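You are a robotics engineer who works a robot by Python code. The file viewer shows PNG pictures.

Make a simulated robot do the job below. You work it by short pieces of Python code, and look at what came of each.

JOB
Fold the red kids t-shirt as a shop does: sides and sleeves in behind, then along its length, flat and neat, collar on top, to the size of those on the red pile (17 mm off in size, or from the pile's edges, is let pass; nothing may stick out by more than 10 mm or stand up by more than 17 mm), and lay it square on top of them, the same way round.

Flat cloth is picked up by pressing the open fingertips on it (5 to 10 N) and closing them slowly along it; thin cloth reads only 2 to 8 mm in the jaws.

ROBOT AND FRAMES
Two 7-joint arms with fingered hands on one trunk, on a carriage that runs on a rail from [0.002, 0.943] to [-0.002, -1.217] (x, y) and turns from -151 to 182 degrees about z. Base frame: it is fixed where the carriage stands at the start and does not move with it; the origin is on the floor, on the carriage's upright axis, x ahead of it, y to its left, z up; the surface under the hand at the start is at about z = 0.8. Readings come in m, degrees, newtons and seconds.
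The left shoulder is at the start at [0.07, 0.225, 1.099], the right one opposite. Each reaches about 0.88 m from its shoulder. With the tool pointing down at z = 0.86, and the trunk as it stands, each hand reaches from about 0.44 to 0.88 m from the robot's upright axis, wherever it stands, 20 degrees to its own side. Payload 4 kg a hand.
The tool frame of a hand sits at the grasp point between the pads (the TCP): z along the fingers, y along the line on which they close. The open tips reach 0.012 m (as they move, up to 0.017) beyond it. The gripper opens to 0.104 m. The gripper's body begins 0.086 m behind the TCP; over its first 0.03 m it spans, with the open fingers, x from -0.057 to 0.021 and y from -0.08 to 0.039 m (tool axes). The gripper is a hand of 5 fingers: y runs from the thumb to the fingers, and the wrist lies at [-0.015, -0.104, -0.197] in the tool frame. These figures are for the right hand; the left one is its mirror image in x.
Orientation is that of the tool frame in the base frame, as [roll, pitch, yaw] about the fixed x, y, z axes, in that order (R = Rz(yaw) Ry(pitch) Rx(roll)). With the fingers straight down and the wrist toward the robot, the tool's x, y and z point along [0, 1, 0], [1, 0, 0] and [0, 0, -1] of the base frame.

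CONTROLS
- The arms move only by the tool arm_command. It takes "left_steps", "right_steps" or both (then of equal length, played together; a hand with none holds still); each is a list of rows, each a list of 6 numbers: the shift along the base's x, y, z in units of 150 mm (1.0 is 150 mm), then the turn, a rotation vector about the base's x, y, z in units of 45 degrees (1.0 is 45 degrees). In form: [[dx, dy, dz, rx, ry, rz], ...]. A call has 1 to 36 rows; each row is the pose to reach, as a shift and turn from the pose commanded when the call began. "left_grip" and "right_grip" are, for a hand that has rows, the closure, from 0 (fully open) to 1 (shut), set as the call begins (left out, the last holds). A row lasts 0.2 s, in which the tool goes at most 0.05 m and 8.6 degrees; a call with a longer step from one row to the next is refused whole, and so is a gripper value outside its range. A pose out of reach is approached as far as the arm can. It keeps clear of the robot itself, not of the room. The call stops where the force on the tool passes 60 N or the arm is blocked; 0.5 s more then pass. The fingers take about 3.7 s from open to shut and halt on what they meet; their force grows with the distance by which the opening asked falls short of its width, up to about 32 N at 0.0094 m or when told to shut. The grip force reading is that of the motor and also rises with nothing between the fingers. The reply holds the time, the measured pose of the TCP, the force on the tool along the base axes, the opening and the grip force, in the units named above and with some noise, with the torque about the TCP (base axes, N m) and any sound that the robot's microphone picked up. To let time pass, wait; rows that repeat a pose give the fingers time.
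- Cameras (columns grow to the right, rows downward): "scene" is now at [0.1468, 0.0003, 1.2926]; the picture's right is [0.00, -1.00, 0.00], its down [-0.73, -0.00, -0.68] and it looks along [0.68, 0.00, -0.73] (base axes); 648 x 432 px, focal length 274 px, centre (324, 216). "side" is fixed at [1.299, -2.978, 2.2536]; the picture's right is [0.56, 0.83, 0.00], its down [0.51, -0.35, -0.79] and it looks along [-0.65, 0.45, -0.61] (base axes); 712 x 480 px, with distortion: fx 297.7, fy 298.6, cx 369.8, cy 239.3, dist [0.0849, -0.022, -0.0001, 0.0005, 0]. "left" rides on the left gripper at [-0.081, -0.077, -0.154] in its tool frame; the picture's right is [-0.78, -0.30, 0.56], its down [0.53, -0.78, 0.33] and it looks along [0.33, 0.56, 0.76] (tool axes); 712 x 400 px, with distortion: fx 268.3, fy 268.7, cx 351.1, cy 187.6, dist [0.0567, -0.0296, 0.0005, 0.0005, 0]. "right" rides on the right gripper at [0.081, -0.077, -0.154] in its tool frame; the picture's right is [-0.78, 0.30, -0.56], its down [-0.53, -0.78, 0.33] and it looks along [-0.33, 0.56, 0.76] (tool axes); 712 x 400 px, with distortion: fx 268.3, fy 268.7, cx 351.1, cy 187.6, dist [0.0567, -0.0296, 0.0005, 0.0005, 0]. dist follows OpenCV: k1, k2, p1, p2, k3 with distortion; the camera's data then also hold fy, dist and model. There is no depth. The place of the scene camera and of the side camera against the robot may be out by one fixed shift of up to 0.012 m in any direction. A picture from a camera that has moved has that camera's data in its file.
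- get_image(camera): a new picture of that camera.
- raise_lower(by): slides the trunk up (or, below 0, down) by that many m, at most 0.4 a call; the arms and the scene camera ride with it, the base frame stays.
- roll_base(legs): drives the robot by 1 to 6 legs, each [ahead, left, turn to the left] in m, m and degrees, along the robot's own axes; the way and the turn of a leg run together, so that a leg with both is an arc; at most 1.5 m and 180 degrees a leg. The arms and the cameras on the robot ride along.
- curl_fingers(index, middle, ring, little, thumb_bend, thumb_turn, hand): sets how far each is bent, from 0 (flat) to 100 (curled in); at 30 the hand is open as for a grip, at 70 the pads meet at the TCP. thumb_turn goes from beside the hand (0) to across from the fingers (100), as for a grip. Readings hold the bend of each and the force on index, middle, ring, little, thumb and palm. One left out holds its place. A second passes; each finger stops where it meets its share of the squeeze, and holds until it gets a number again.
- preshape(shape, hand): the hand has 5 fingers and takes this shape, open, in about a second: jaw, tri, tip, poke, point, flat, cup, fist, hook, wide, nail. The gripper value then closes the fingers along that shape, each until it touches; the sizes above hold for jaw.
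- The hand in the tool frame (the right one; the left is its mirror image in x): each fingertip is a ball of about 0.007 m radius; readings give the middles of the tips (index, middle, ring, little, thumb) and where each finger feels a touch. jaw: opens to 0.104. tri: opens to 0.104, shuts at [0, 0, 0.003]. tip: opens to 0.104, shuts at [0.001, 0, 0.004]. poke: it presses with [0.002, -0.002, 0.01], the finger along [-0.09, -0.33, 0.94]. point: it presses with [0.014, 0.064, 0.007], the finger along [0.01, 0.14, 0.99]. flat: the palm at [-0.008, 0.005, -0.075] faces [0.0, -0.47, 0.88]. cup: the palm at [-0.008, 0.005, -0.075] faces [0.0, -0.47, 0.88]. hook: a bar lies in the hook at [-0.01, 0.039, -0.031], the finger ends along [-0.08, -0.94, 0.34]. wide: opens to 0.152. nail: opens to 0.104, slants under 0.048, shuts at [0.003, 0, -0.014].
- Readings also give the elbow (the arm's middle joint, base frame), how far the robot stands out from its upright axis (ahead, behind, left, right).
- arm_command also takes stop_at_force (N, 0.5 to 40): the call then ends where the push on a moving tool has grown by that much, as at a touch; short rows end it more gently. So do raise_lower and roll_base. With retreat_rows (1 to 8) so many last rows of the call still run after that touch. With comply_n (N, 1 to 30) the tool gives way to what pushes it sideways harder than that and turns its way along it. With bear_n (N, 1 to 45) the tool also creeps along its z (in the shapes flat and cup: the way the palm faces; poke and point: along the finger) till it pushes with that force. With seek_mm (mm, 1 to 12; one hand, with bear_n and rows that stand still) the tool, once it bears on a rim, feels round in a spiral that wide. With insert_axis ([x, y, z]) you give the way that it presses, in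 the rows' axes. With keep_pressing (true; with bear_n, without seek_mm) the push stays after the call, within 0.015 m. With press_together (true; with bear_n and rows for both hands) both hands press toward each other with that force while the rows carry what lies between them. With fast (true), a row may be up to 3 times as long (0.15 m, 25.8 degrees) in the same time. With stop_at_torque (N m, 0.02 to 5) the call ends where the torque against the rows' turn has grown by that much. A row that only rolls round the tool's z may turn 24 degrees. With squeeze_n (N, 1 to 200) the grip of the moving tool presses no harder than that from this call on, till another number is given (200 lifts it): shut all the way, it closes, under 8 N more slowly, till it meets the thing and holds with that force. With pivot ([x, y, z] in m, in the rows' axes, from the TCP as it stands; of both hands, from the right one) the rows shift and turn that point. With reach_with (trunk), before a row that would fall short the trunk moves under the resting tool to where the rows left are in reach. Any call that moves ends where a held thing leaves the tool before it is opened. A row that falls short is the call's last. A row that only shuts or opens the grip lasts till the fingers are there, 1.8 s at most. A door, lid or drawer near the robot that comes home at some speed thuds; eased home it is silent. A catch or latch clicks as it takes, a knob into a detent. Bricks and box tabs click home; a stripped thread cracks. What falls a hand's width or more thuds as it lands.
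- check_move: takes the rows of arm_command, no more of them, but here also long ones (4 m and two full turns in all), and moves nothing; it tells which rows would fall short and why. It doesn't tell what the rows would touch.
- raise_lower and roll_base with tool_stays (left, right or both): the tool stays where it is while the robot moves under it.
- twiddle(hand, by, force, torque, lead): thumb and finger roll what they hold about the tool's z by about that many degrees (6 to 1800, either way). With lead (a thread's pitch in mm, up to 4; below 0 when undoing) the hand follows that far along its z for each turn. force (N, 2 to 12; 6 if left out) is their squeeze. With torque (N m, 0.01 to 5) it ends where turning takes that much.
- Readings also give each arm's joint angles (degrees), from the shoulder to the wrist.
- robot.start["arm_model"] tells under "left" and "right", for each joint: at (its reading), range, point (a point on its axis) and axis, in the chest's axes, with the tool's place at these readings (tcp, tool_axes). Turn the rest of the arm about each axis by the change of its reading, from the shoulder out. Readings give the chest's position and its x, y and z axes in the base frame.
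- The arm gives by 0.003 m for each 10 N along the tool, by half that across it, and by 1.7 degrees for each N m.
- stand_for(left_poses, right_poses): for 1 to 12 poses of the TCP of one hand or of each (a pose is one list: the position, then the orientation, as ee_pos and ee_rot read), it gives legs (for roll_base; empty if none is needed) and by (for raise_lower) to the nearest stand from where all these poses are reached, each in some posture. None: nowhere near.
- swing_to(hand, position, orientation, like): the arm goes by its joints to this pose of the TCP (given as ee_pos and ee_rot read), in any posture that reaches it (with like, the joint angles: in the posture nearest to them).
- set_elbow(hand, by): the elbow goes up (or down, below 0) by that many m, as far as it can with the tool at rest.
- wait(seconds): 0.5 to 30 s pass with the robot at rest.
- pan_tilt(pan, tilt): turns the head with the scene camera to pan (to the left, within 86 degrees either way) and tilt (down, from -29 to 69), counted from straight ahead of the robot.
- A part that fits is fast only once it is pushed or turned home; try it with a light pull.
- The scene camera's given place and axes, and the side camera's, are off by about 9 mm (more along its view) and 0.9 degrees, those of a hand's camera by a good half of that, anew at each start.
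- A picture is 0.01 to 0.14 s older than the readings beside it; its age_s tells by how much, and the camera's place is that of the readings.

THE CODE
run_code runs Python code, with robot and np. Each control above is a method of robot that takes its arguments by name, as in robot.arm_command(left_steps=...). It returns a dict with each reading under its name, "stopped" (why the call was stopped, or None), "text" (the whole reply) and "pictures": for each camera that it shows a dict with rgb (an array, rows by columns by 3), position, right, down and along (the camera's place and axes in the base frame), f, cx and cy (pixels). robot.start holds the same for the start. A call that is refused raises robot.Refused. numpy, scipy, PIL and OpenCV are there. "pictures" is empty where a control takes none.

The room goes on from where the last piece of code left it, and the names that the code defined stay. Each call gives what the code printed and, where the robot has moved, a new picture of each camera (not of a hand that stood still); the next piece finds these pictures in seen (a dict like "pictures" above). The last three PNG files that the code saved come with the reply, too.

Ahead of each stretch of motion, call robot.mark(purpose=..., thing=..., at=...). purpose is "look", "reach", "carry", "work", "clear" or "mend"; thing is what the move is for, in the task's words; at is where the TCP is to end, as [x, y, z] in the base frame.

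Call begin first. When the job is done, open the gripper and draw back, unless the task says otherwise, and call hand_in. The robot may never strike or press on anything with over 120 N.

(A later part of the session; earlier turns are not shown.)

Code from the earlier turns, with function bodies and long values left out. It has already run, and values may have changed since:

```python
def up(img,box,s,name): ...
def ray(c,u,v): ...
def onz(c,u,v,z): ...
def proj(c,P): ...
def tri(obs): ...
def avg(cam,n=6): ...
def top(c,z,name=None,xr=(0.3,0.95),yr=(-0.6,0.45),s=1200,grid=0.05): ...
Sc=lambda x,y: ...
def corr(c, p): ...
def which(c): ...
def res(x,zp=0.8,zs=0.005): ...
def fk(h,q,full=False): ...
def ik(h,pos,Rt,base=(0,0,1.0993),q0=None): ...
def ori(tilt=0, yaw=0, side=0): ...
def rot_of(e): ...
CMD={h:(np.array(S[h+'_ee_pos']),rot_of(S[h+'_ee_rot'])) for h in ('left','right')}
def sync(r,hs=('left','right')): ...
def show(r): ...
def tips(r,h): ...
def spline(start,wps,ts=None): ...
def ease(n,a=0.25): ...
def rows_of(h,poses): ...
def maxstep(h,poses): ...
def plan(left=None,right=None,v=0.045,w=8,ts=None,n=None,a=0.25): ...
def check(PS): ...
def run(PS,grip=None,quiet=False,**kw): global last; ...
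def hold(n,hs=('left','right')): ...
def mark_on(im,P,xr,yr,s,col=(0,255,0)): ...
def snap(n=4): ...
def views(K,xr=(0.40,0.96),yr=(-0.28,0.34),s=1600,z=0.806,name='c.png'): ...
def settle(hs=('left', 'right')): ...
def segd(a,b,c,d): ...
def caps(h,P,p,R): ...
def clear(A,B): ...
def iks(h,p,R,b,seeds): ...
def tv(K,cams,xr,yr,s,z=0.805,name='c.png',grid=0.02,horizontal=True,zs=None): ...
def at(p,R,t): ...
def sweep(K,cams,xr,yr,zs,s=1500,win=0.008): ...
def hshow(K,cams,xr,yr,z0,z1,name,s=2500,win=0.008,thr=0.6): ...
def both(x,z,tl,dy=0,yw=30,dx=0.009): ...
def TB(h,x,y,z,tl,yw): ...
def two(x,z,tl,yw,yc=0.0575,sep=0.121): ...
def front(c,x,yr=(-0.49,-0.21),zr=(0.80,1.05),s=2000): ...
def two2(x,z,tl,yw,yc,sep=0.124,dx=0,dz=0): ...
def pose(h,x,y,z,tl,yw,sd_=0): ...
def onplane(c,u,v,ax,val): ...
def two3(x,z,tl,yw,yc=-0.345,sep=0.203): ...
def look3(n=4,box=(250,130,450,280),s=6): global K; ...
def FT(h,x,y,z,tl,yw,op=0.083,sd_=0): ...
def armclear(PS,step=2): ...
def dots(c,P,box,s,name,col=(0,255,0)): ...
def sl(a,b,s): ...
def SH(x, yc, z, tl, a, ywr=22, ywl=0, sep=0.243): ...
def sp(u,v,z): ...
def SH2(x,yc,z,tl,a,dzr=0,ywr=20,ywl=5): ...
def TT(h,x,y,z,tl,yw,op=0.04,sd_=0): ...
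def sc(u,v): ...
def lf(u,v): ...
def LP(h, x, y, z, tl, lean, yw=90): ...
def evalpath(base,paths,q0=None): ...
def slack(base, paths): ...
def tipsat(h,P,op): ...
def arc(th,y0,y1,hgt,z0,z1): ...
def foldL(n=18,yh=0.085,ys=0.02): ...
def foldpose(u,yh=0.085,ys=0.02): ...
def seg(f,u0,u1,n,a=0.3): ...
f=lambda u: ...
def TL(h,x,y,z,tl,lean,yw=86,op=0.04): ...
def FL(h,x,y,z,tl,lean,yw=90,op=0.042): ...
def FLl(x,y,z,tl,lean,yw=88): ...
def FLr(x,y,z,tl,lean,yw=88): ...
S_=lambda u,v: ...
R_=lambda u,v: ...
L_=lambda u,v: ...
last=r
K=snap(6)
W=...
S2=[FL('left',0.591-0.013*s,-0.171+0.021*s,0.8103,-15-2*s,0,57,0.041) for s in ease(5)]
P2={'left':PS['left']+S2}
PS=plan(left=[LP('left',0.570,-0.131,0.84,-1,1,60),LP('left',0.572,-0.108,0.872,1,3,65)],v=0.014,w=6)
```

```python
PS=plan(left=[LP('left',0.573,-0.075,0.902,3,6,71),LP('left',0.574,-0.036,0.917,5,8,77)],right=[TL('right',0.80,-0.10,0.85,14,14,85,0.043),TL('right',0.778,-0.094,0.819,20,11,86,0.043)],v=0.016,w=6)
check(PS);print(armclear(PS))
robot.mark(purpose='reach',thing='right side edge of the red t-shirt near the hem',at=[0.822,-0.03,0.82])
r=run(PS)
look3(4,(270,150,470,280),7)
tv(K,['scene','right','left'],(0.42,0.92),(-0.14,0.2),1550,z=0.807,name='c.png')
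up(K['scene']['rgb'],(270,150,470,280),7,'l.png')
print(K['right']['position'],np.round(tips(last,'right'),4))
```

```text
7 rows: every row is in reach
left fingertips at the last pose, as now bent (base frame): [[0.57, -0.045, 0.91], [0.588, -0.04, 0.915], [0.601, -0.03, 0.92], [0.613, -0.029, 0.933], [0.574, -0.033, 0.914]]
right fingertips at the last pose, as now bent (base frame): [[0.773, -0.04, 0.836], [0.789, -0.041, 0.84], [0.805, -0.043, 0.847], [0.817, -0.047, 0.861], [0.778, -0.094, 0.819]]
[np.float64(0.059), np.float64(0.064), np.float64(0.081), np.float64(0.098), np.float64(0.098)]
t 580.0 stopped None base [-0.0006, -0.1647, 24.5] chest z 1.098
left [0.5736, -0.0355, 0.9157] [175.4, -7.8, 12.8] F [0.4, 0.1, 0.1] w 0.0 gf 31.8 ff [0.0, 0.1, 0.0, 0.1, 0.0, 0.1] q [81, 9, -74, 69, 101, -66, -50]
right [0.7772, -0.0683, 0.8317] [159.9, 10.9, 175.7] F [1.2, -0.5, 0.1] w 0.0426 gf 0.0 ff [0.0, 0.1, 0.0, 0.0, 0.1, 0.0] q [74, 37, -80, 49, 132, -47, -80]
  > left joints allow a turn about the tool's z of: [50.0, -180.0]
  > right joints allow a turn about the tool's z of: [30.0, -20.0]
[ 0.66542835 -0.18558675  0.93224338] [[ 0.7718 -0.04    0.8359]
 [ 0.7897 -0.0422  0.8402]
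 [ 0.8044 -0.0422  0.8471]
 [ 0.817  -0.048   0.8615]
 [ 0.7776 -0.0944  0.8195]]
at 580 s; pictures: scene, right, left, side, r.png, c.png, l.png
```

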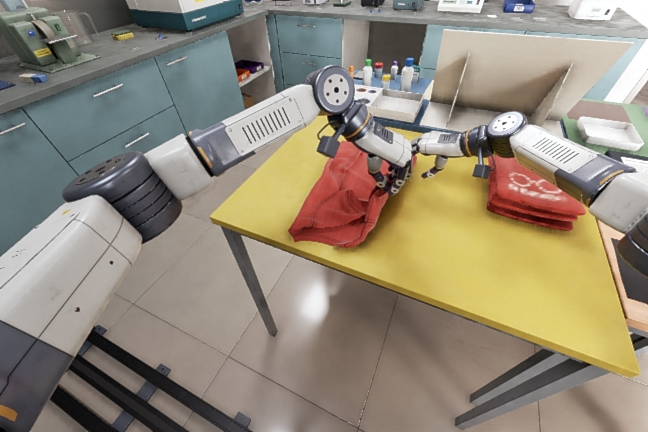

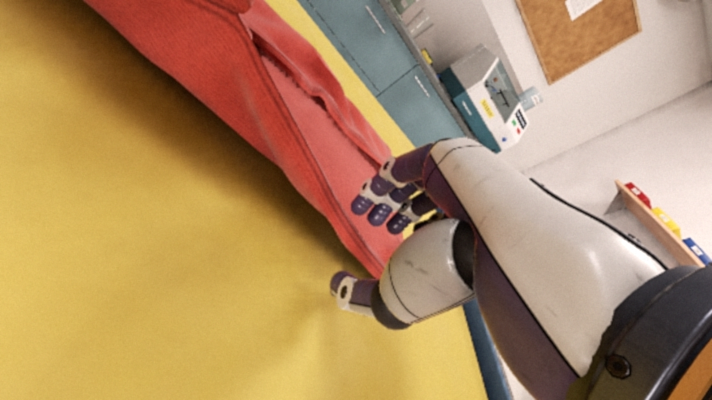

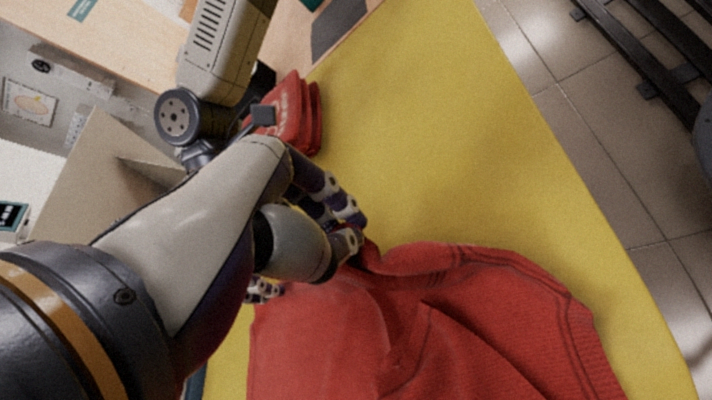

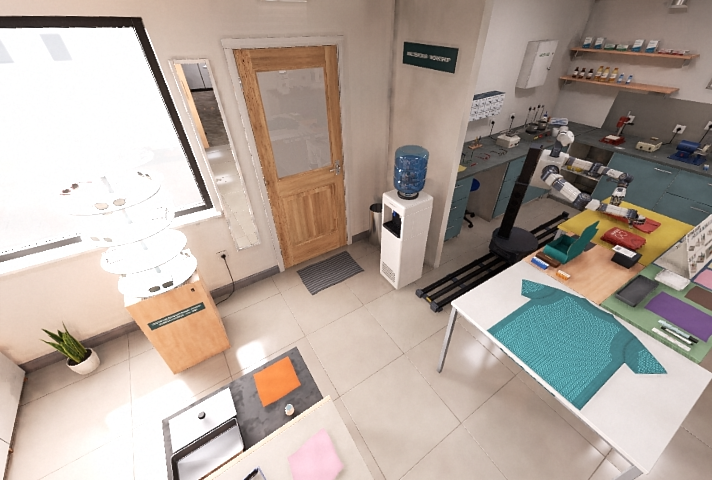

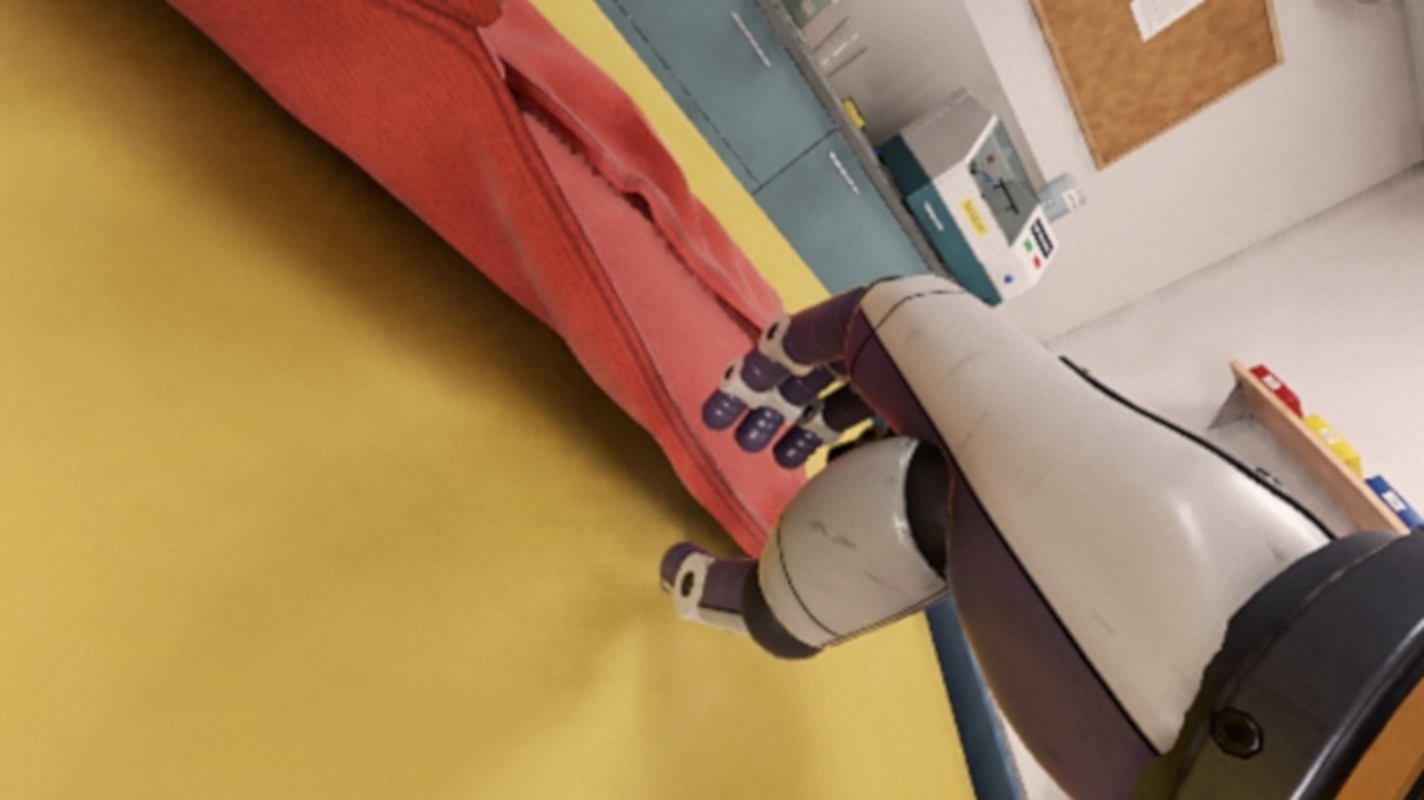

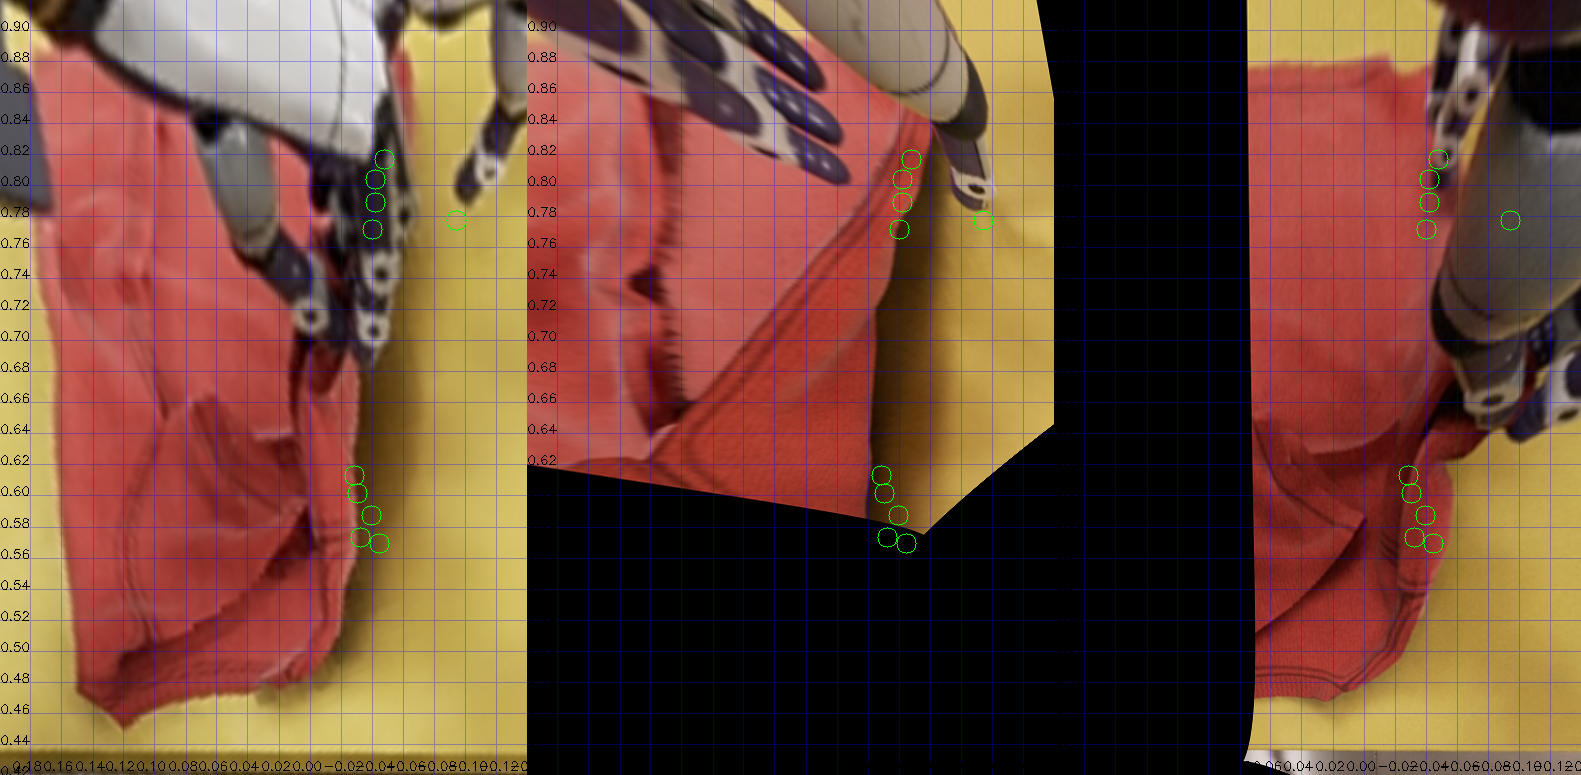

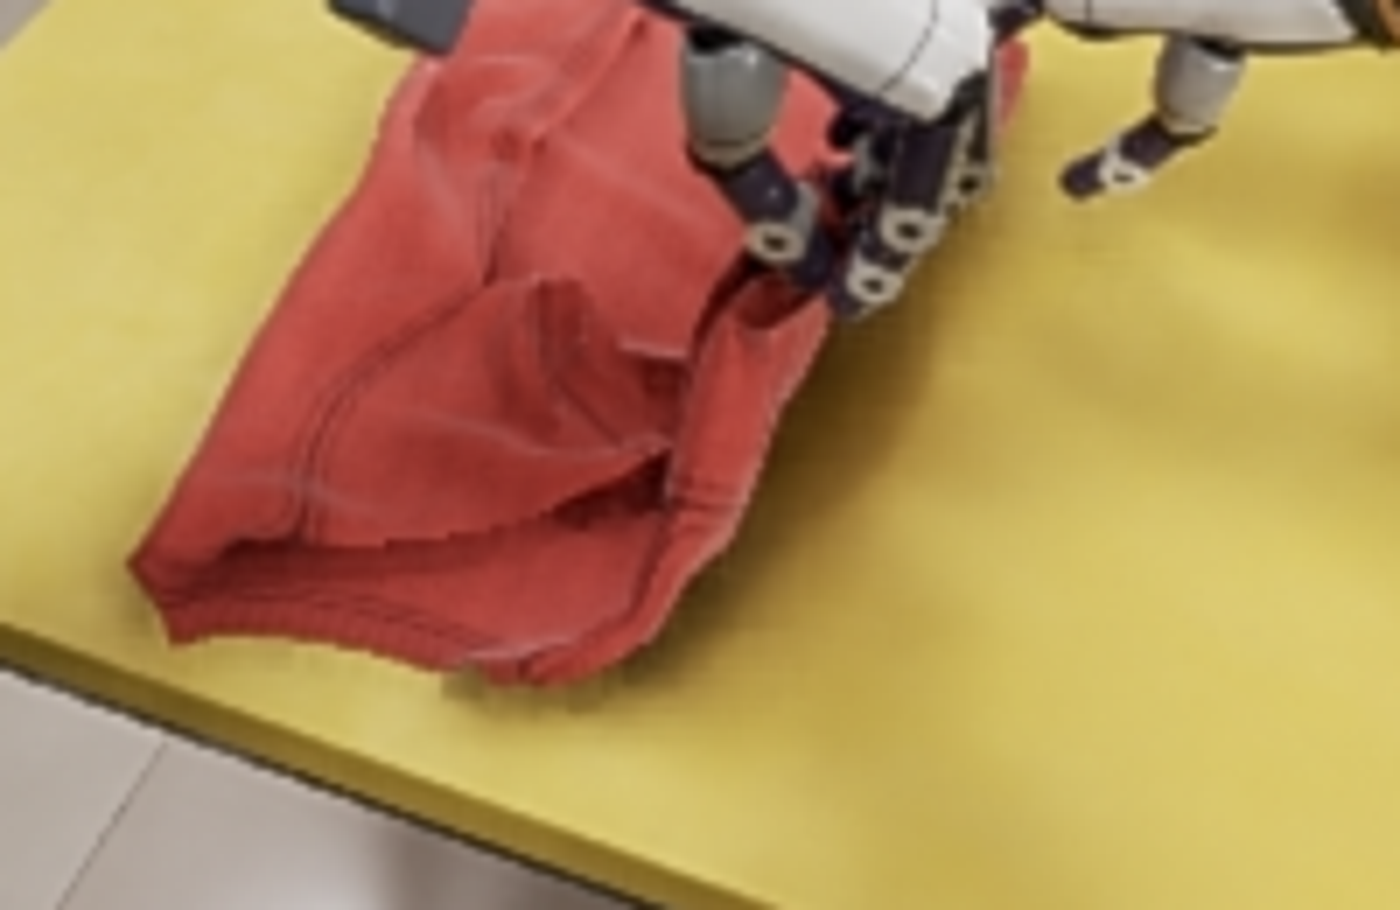

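```python
op=0.05
W=[TL('right',0.770,-0.072,0.8125,26,11,86,op),TL('right',0.775,-0.052,0.8108,27,13,86,op),TL('right',0.80,-0.047,0.8108,27,17,86,op),TL('right',0.822,-0.045,0.811,26,21,85,op)]
PS=plan(right=W,v=0.014,w=5)
check(PS);print(armclear(PS))
r=run(PS,grip={'right':1-op/0.104})
look3(3,(270,130,470,280),7)
print(np.round(tips(last,'right'),4))
```

```text
11 rows: every row is in reach
right fingertips at the last pose, as now bent (base frame): [[0.812, 0.011, 0.833], [0.828, 0.009, 0.84], [0.842, 0.007, 0.849], [0.852, 0.002, 0.865], [0.822, -0.042, 0.813]]
[np.float64(0.097), np.float64(0.091), np.float64(0.077), np.float64(0.077), np.float64(0.087), np.float64(0.089), np.float64(0.089)]
t 582.9 stopped None base [-0.0006, -0.1647, 24.5] chest z 1.0985
left [0.5736, -0.0359, 0.9158] [175.5, -7.8, 12.8] F [0.4, 0.0, -0.1] w 0.0 gf 32.3 ff [0.0, 0.0, 0.0, 0.0, 0.0, 0.1] q [81, 9, -74, 69, 101, -66, -50]
right [0.8179, -0.0173, 0.827] [153.9, 20.9, 175.0] F [0.8, -0.5, 0.0] w 0.0489 gf 0.1 ff [0.0, 0.1, 0.0, 0.0, 0.0, 0.0] q [72, 25, -72, 31, 136, -46, -100]
  > right joints allow a turn about the tool's z of: [60.0, -10.0]
[[ 0.8111  0.0137  0.8347]
 [ 0.8268  0.0118  0.8418]
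 [ 0.8418  0.0095  0.8503]
 [ 0.8507  0.0058  0.866 ]
 [ 0.8218 -0.0454  0.811 ]]
at 583 s; pictures: scene, right, side, a.png, l.png, r.png
```

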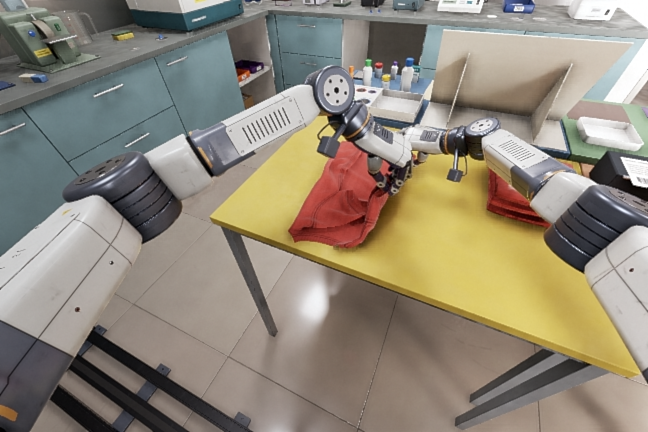

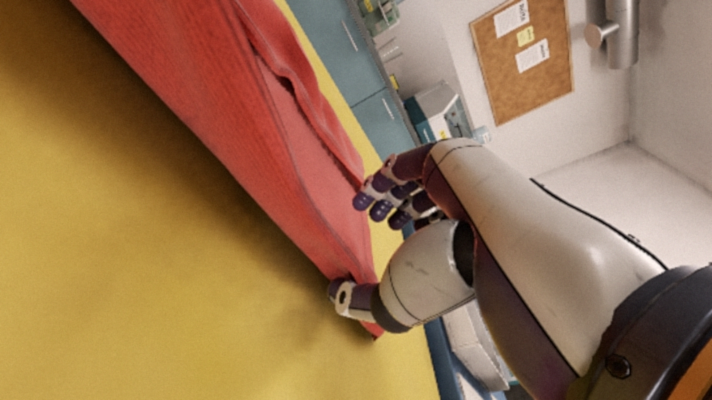

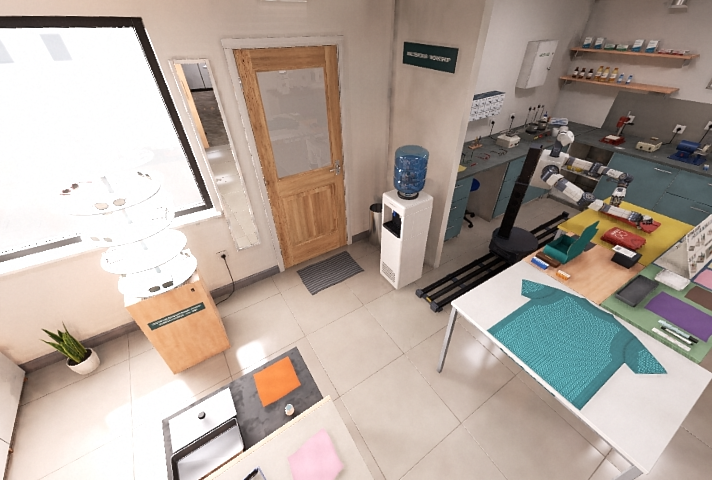

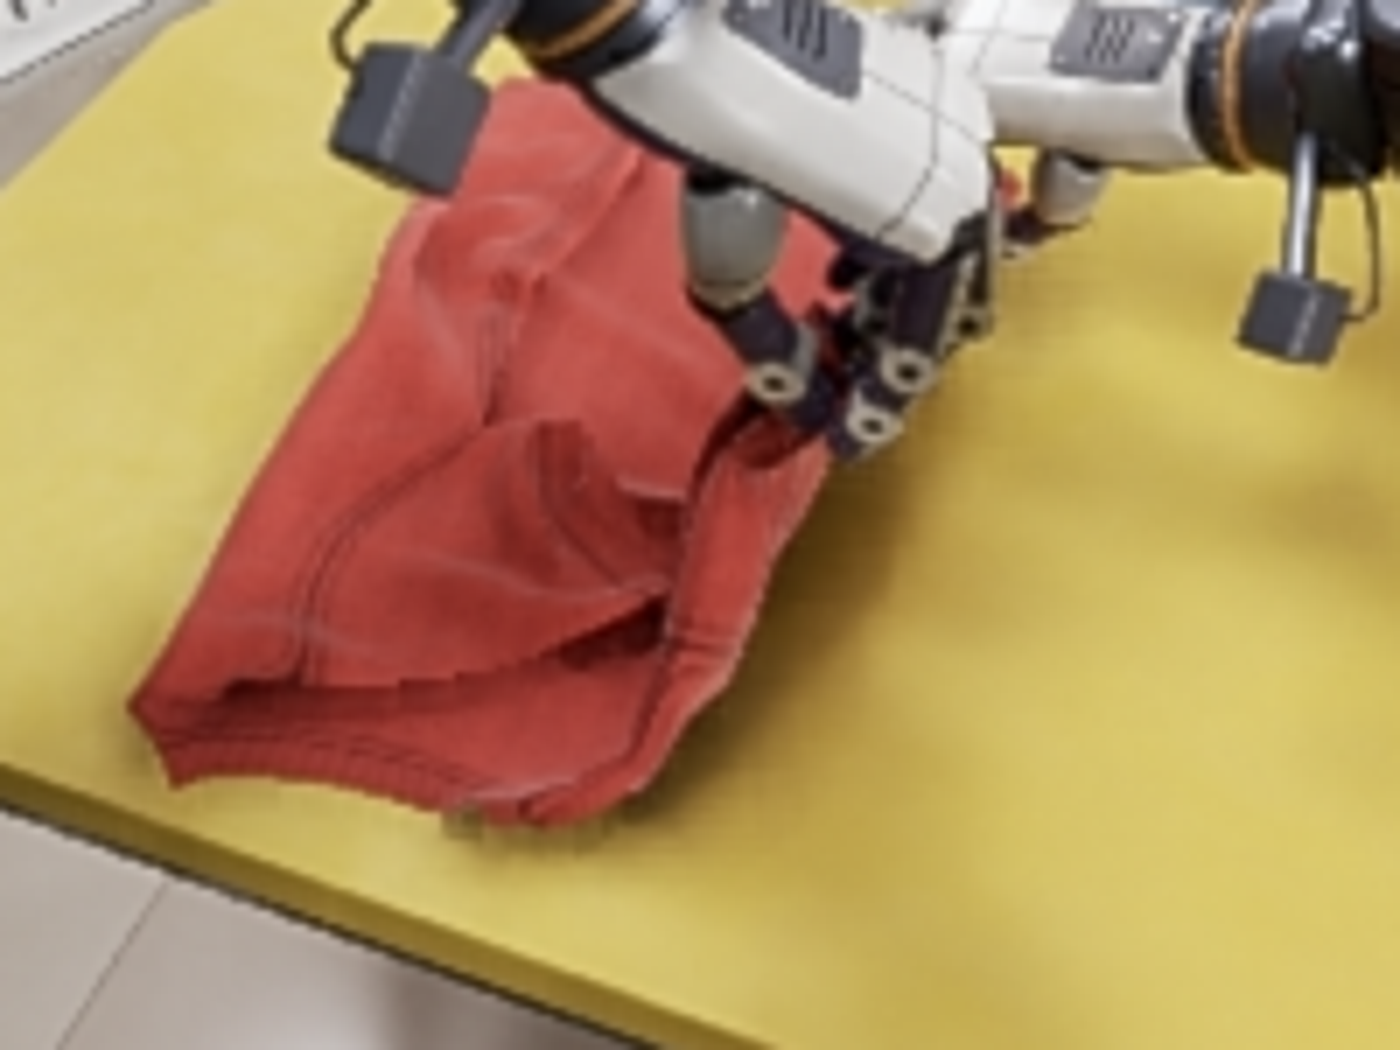

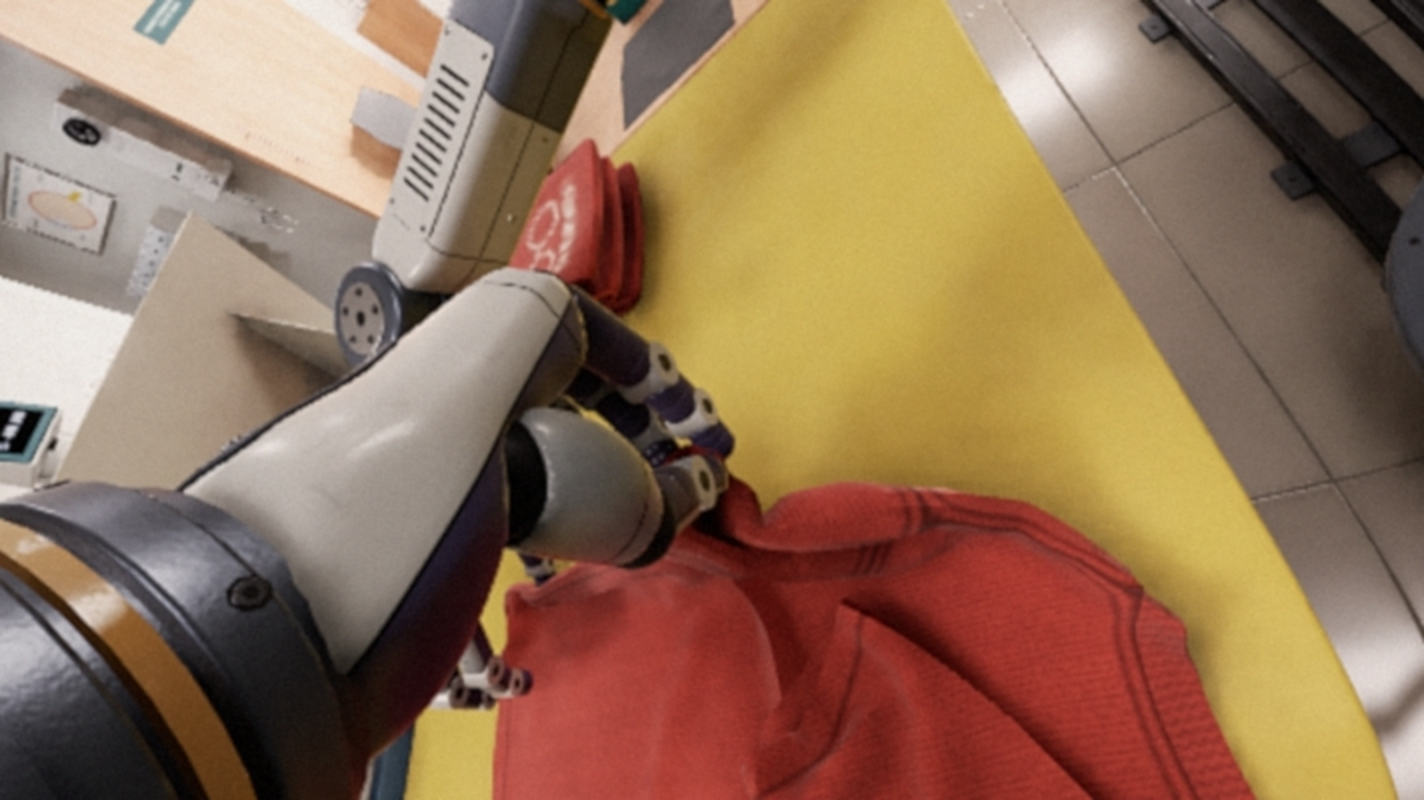

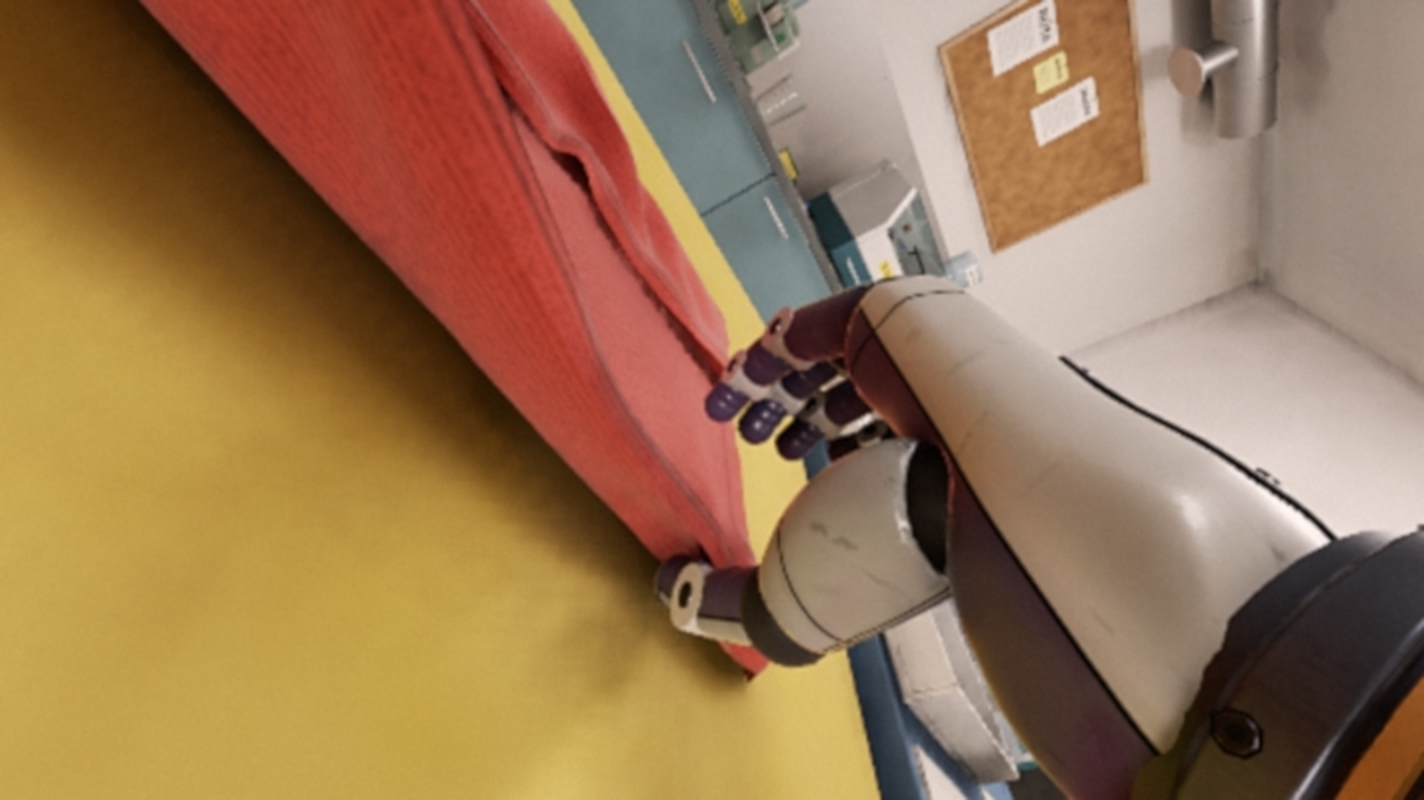

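```python
PS=plan(right=[LP('right',0.823,-0.028,0.8182,18,21,85)],n=10,a=0.05)
PS['right']+= [PS['right'][-1]]*2
r=run(PS,grip={'right':1})
robot.mark(purpose='work',thing='right side and sleeve of the red t-shirt',at=[0.574,0.095,0.84])
PS=plan(right=[LP('right',0.825,-0.022,0.838,12,23,85),LP('right',0.827,-0.006,0.849,5,25,84),LP('right',0.829,0.012,0.846,0,27,83)],
        left=[LP('left',0.574,-0.030,0.918,5,8,78),LP('left',0.574,-0.005,0.916,7,9,80),LP('left',0.574,0.03,0.902,10,10,83)],v=0.013,w=5,ts=[0,0.3,0.65,1])
check(PS);print(armclear(PS))
r=run(PS)
look3(4,(270,130,470,280),7)
tv(K,['scene','right','left'],(0.42,0.92),(-0.1,0.2),1750,z=0.81,name='c.png')
up(K['scene']['rgb'],(270,130,470,280),7,'l.png')
```

```text
t 585.9 stopped None base [-0.0006, -0.1647, 24.5] chest z 1.0985
left [0.5736, -0.0358, 0.9157] [175.5, -7.8, 12.8] F [0.3, 0.0, 0.0] w 0.0 gf 32.1 ff [0.0, 0.0, 0.1, 0.0, 0.1, 0.0] q [81, 9, -74, 69, 101, -66, -50]
right [0.8228, -0.0289, 0.8185] [161.6, 21.1, 174.9] F [0.9, -0.5, 0.2] w 0.0 gf 32.1 ff [0.0, 0.0, 0.1, 0.0, 0.0, 0.0] q [75, 26, -78, 33, 130, -44, -91]
  > right joints allow a turn about the tool's z of: [30.0, -10.0]
11 rows: every row is in reach
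left fingertips at the last pose, as now bent (base frame): [[0.569, 0.021, 0.896], [0.587, 0.025, 0.901], [0.602, 0.033, 0.906], [0.613, 0.034, 0.92], [0.574, 0.033, 0.899]]
right fingertips at the last pose, as now bent (base frame): [[0.825, 0.016, 0.839], [0.84, 0.011, 0.848], [0.854, 0.007, 0.859], [0.861, 0.009, 0.877], [0.83, 0.002, 0.843]]
[np.float64(0.082), np.float64(0.071), np.float64(0.062), np.float64(0.057), np.float64(0.056), np.float64(0.057), np.float64(0.057)]
t 588.9 stopped None base [-0.0006, -0.1647, 24.5] chest z 1.0984
left [0.5741, 0.0302, 0.9003] [170.4, -9.6, 7.0] F [0.5, -0.1, -0.3] w 0.0 gf 31.5 ff [0.1, 0.1, 0.1, 0.0, 0.0, 0.0] q [77, 14, -69, 64, 109, -71, -69]
right [0.8295, 0.0115, 0.8465] [179.7, 27.1, 172.9] F [0.8, -0.7, 0.1] w 0.0 gf 31.6 ff [0.0, 0.1, 0.0, 0.1, 0.0, 0.0] q [87, 17, -102, 34, 112, -37, -58]
  > left joints allow a turn about the tool's z of: [60.0, -240.0]
  > right joints allow a turn about the tool's z of: [10.0, -10.0]
at 592 s; pictures: scene, right, left, side, r.png, c.png, l.png
```

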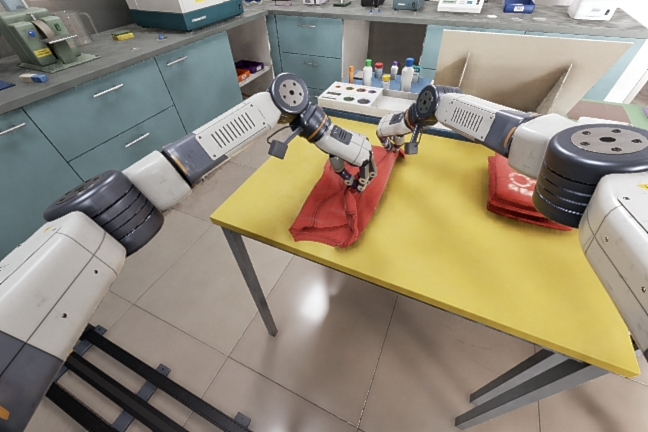

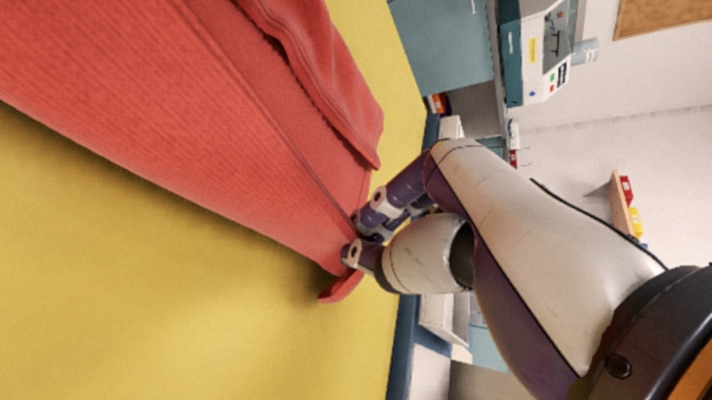

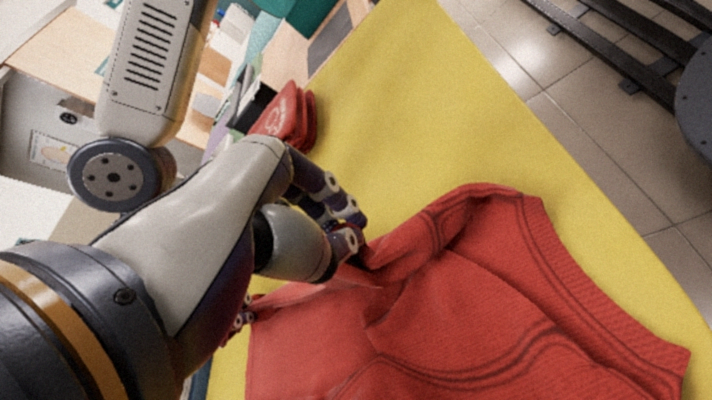

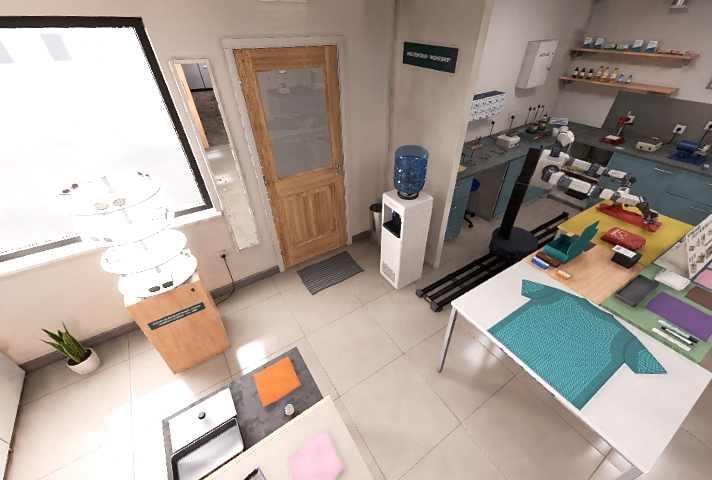

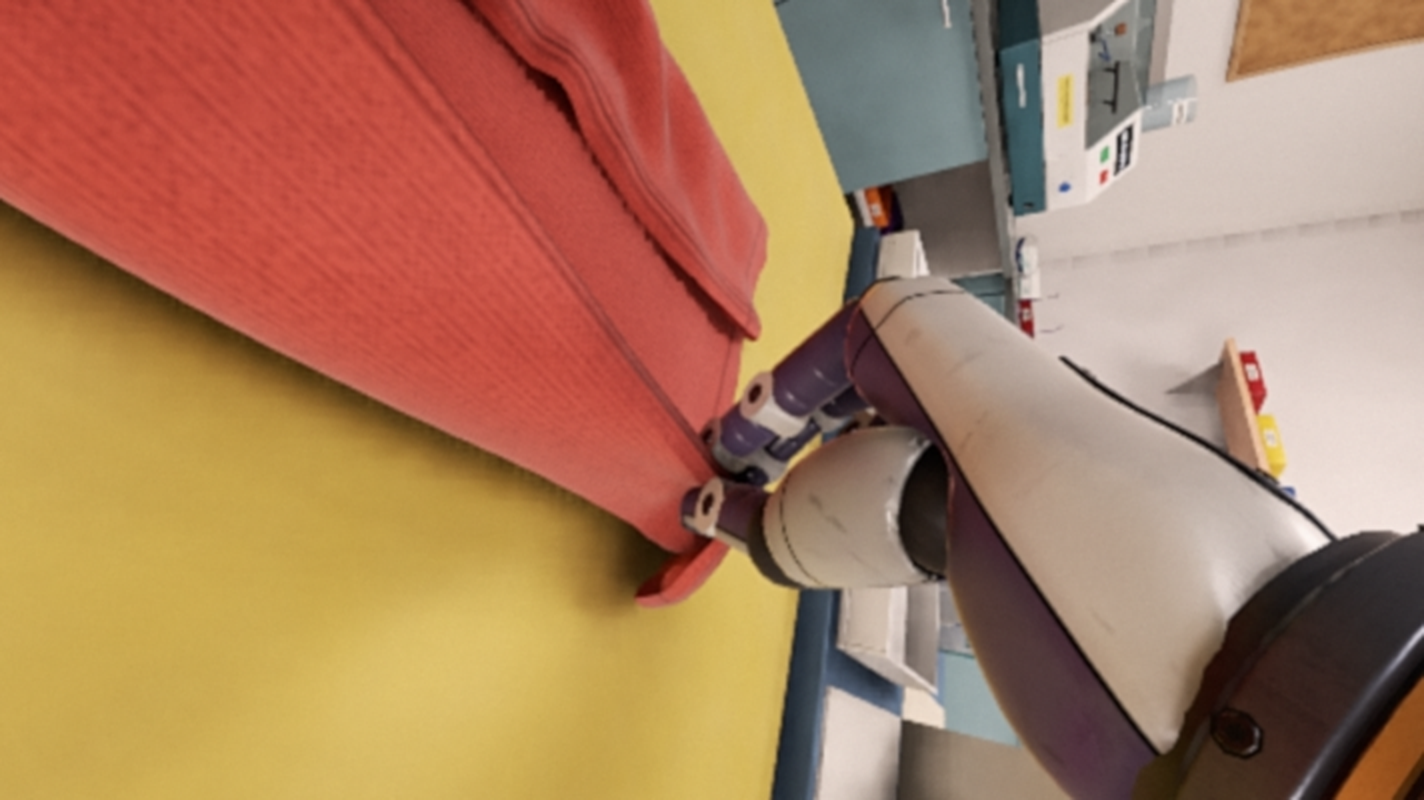

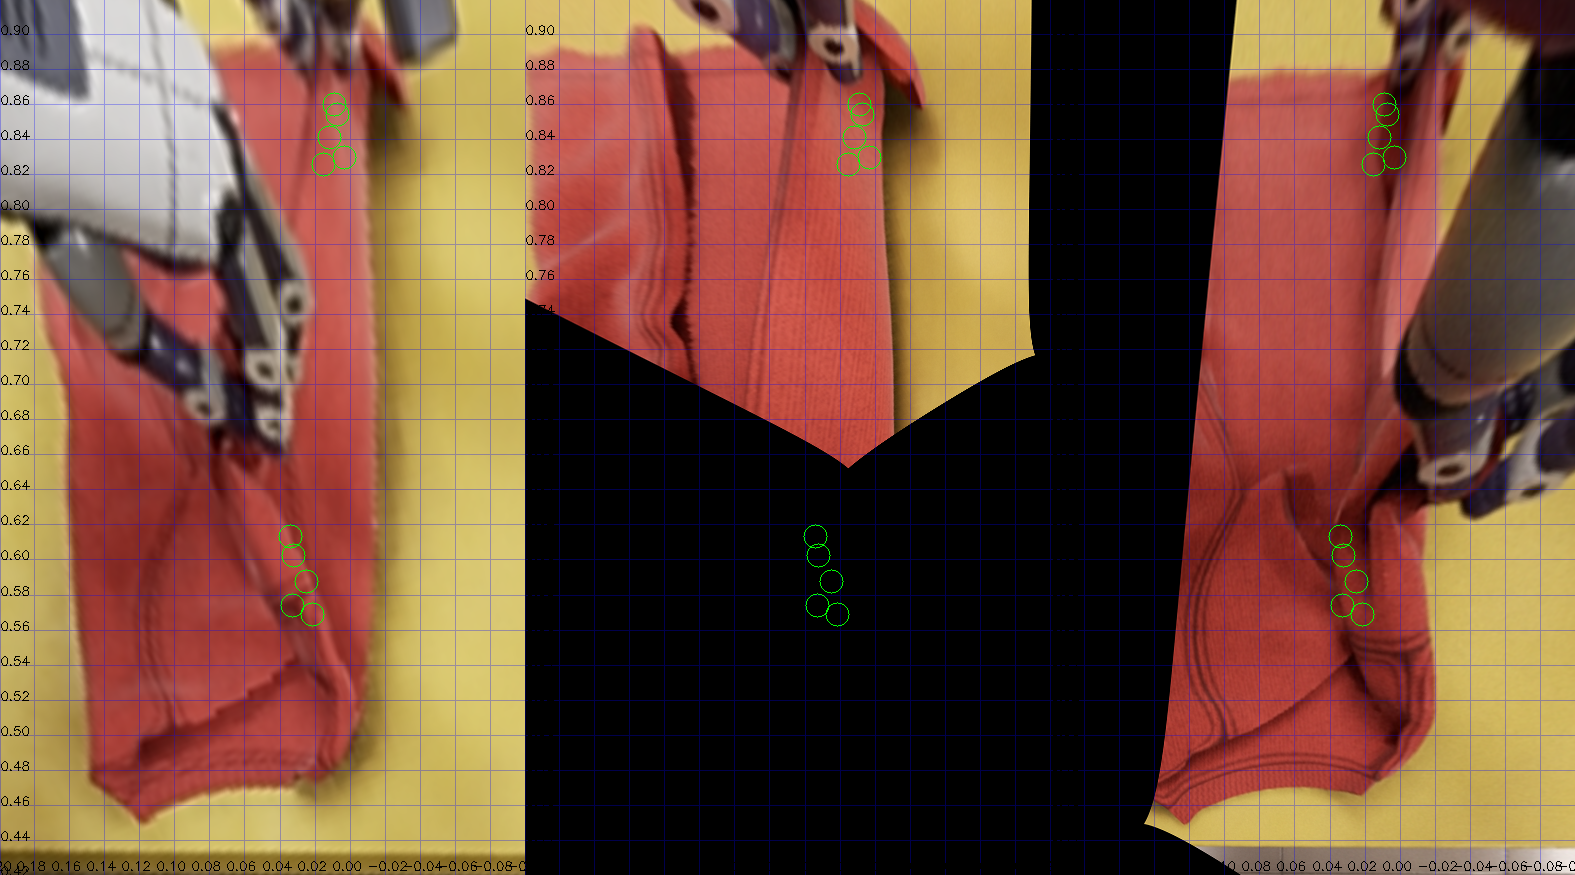

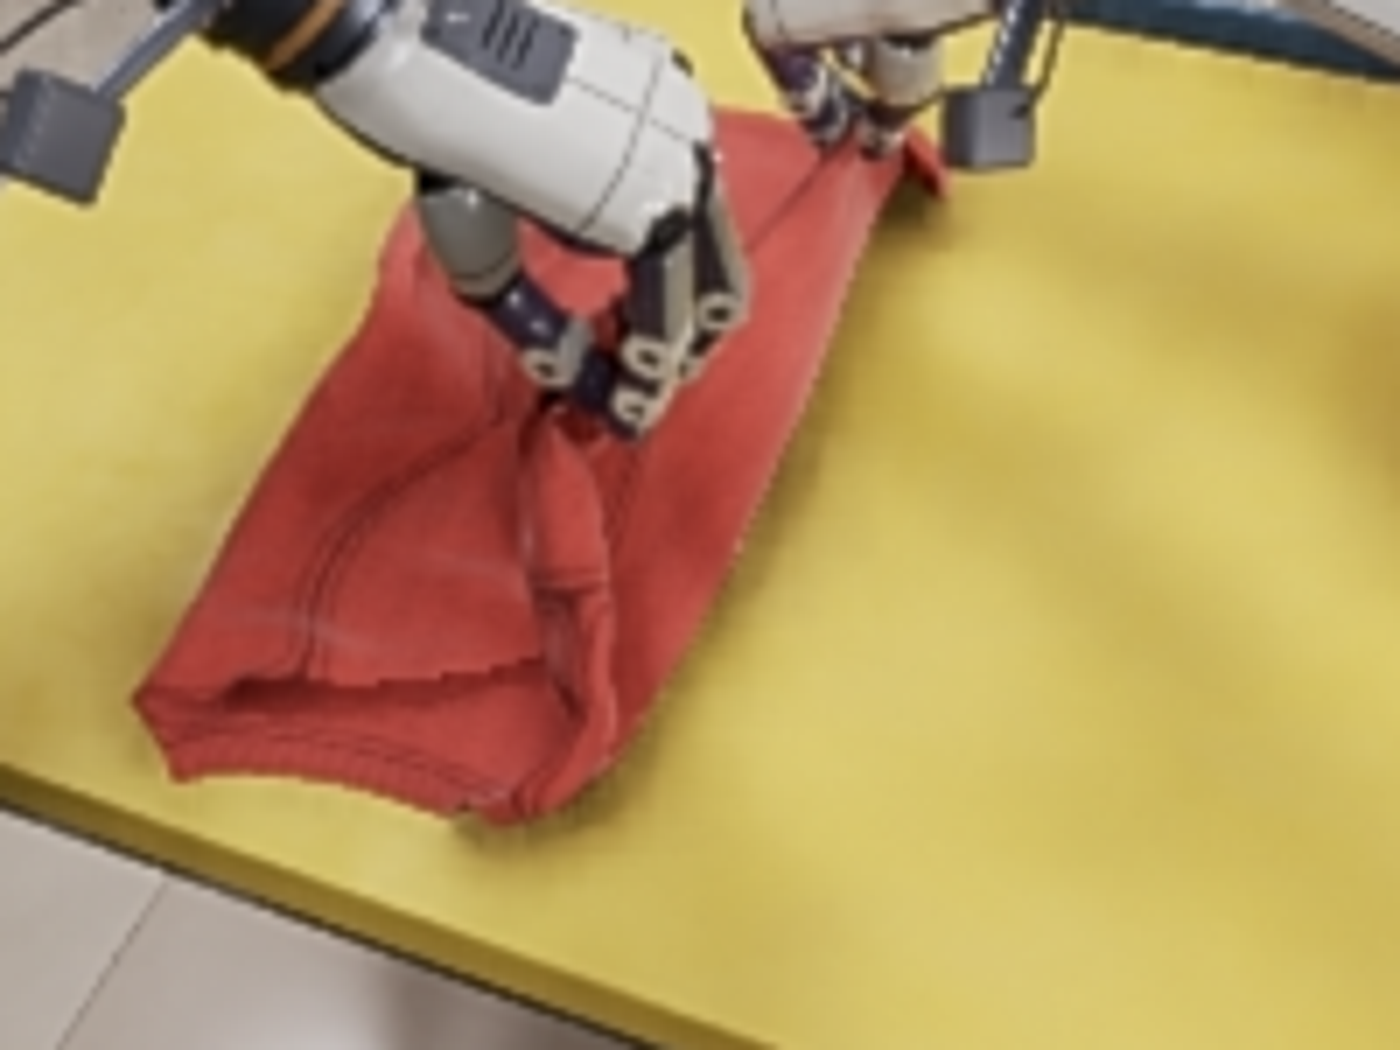

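```python
print(CMD)
K=snap(3)
print(K.keys())
```

```text
{'left': (array([0.574, 0.03 , 0.902]), Rotation.from_matrix(array([[ 0.97746715,  0.09008895,  0.19089778],
                            [ 0.12001787, -0.98114196, -0.15151295],
                            [ 0.17364818,  0.17101007, -0.96984631]]))), 'right': (array([0.829, 0.012, 0.846]), Rotation.from_matrix(array([[-8.84365097e-01,  1.21869343e-01,  4.50606523e-01],
                            [ 1.08586380e-01,  9.92546152e-01, -5.53275241e-02],
                            [-4.53990500e-01,  1.42247325e-16, -8.91006524e-01]])))}
dict_keys(['scene', 'left', 'right'])
at 593 s; pictures: none, as the robot has not moved
```

```python
look3(4,box=(180,100,480,320),s=4)
show(last)
```

```text
t 588.9 stopped None base [-0.0006, -0.1647, 24.5] chest z 1.0984
left [0.5741, 0.0302, 0.9003] [170.4, -9.6, 7.0] F [0.5, -0.1, -0.3] w 0.0 gf 31.5 ff [0.1, 0.1, 0.1, 0.0, 0.0, 0.0] q [77, 14, -69, 64, 109, -71, -69]
right [0.8295, 0.0115, 0.8465] [179.7, 27.1, 172.9] F [0.8, -0.7, 0.1] w 0.0 gf 31.6 ff [0.0, 0.1, 0.0, 0.1, 0.0, 0.0] q [87, 17, -102, 34, 112, -37, -58]
  > left joints allow a turn about the tool's z of: [60.0, -240.0]
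  > right joints allow a turn about the tool's z of: [10.0, -10.0]
at 593 s; pictures: a.png, l.png, r.png
```

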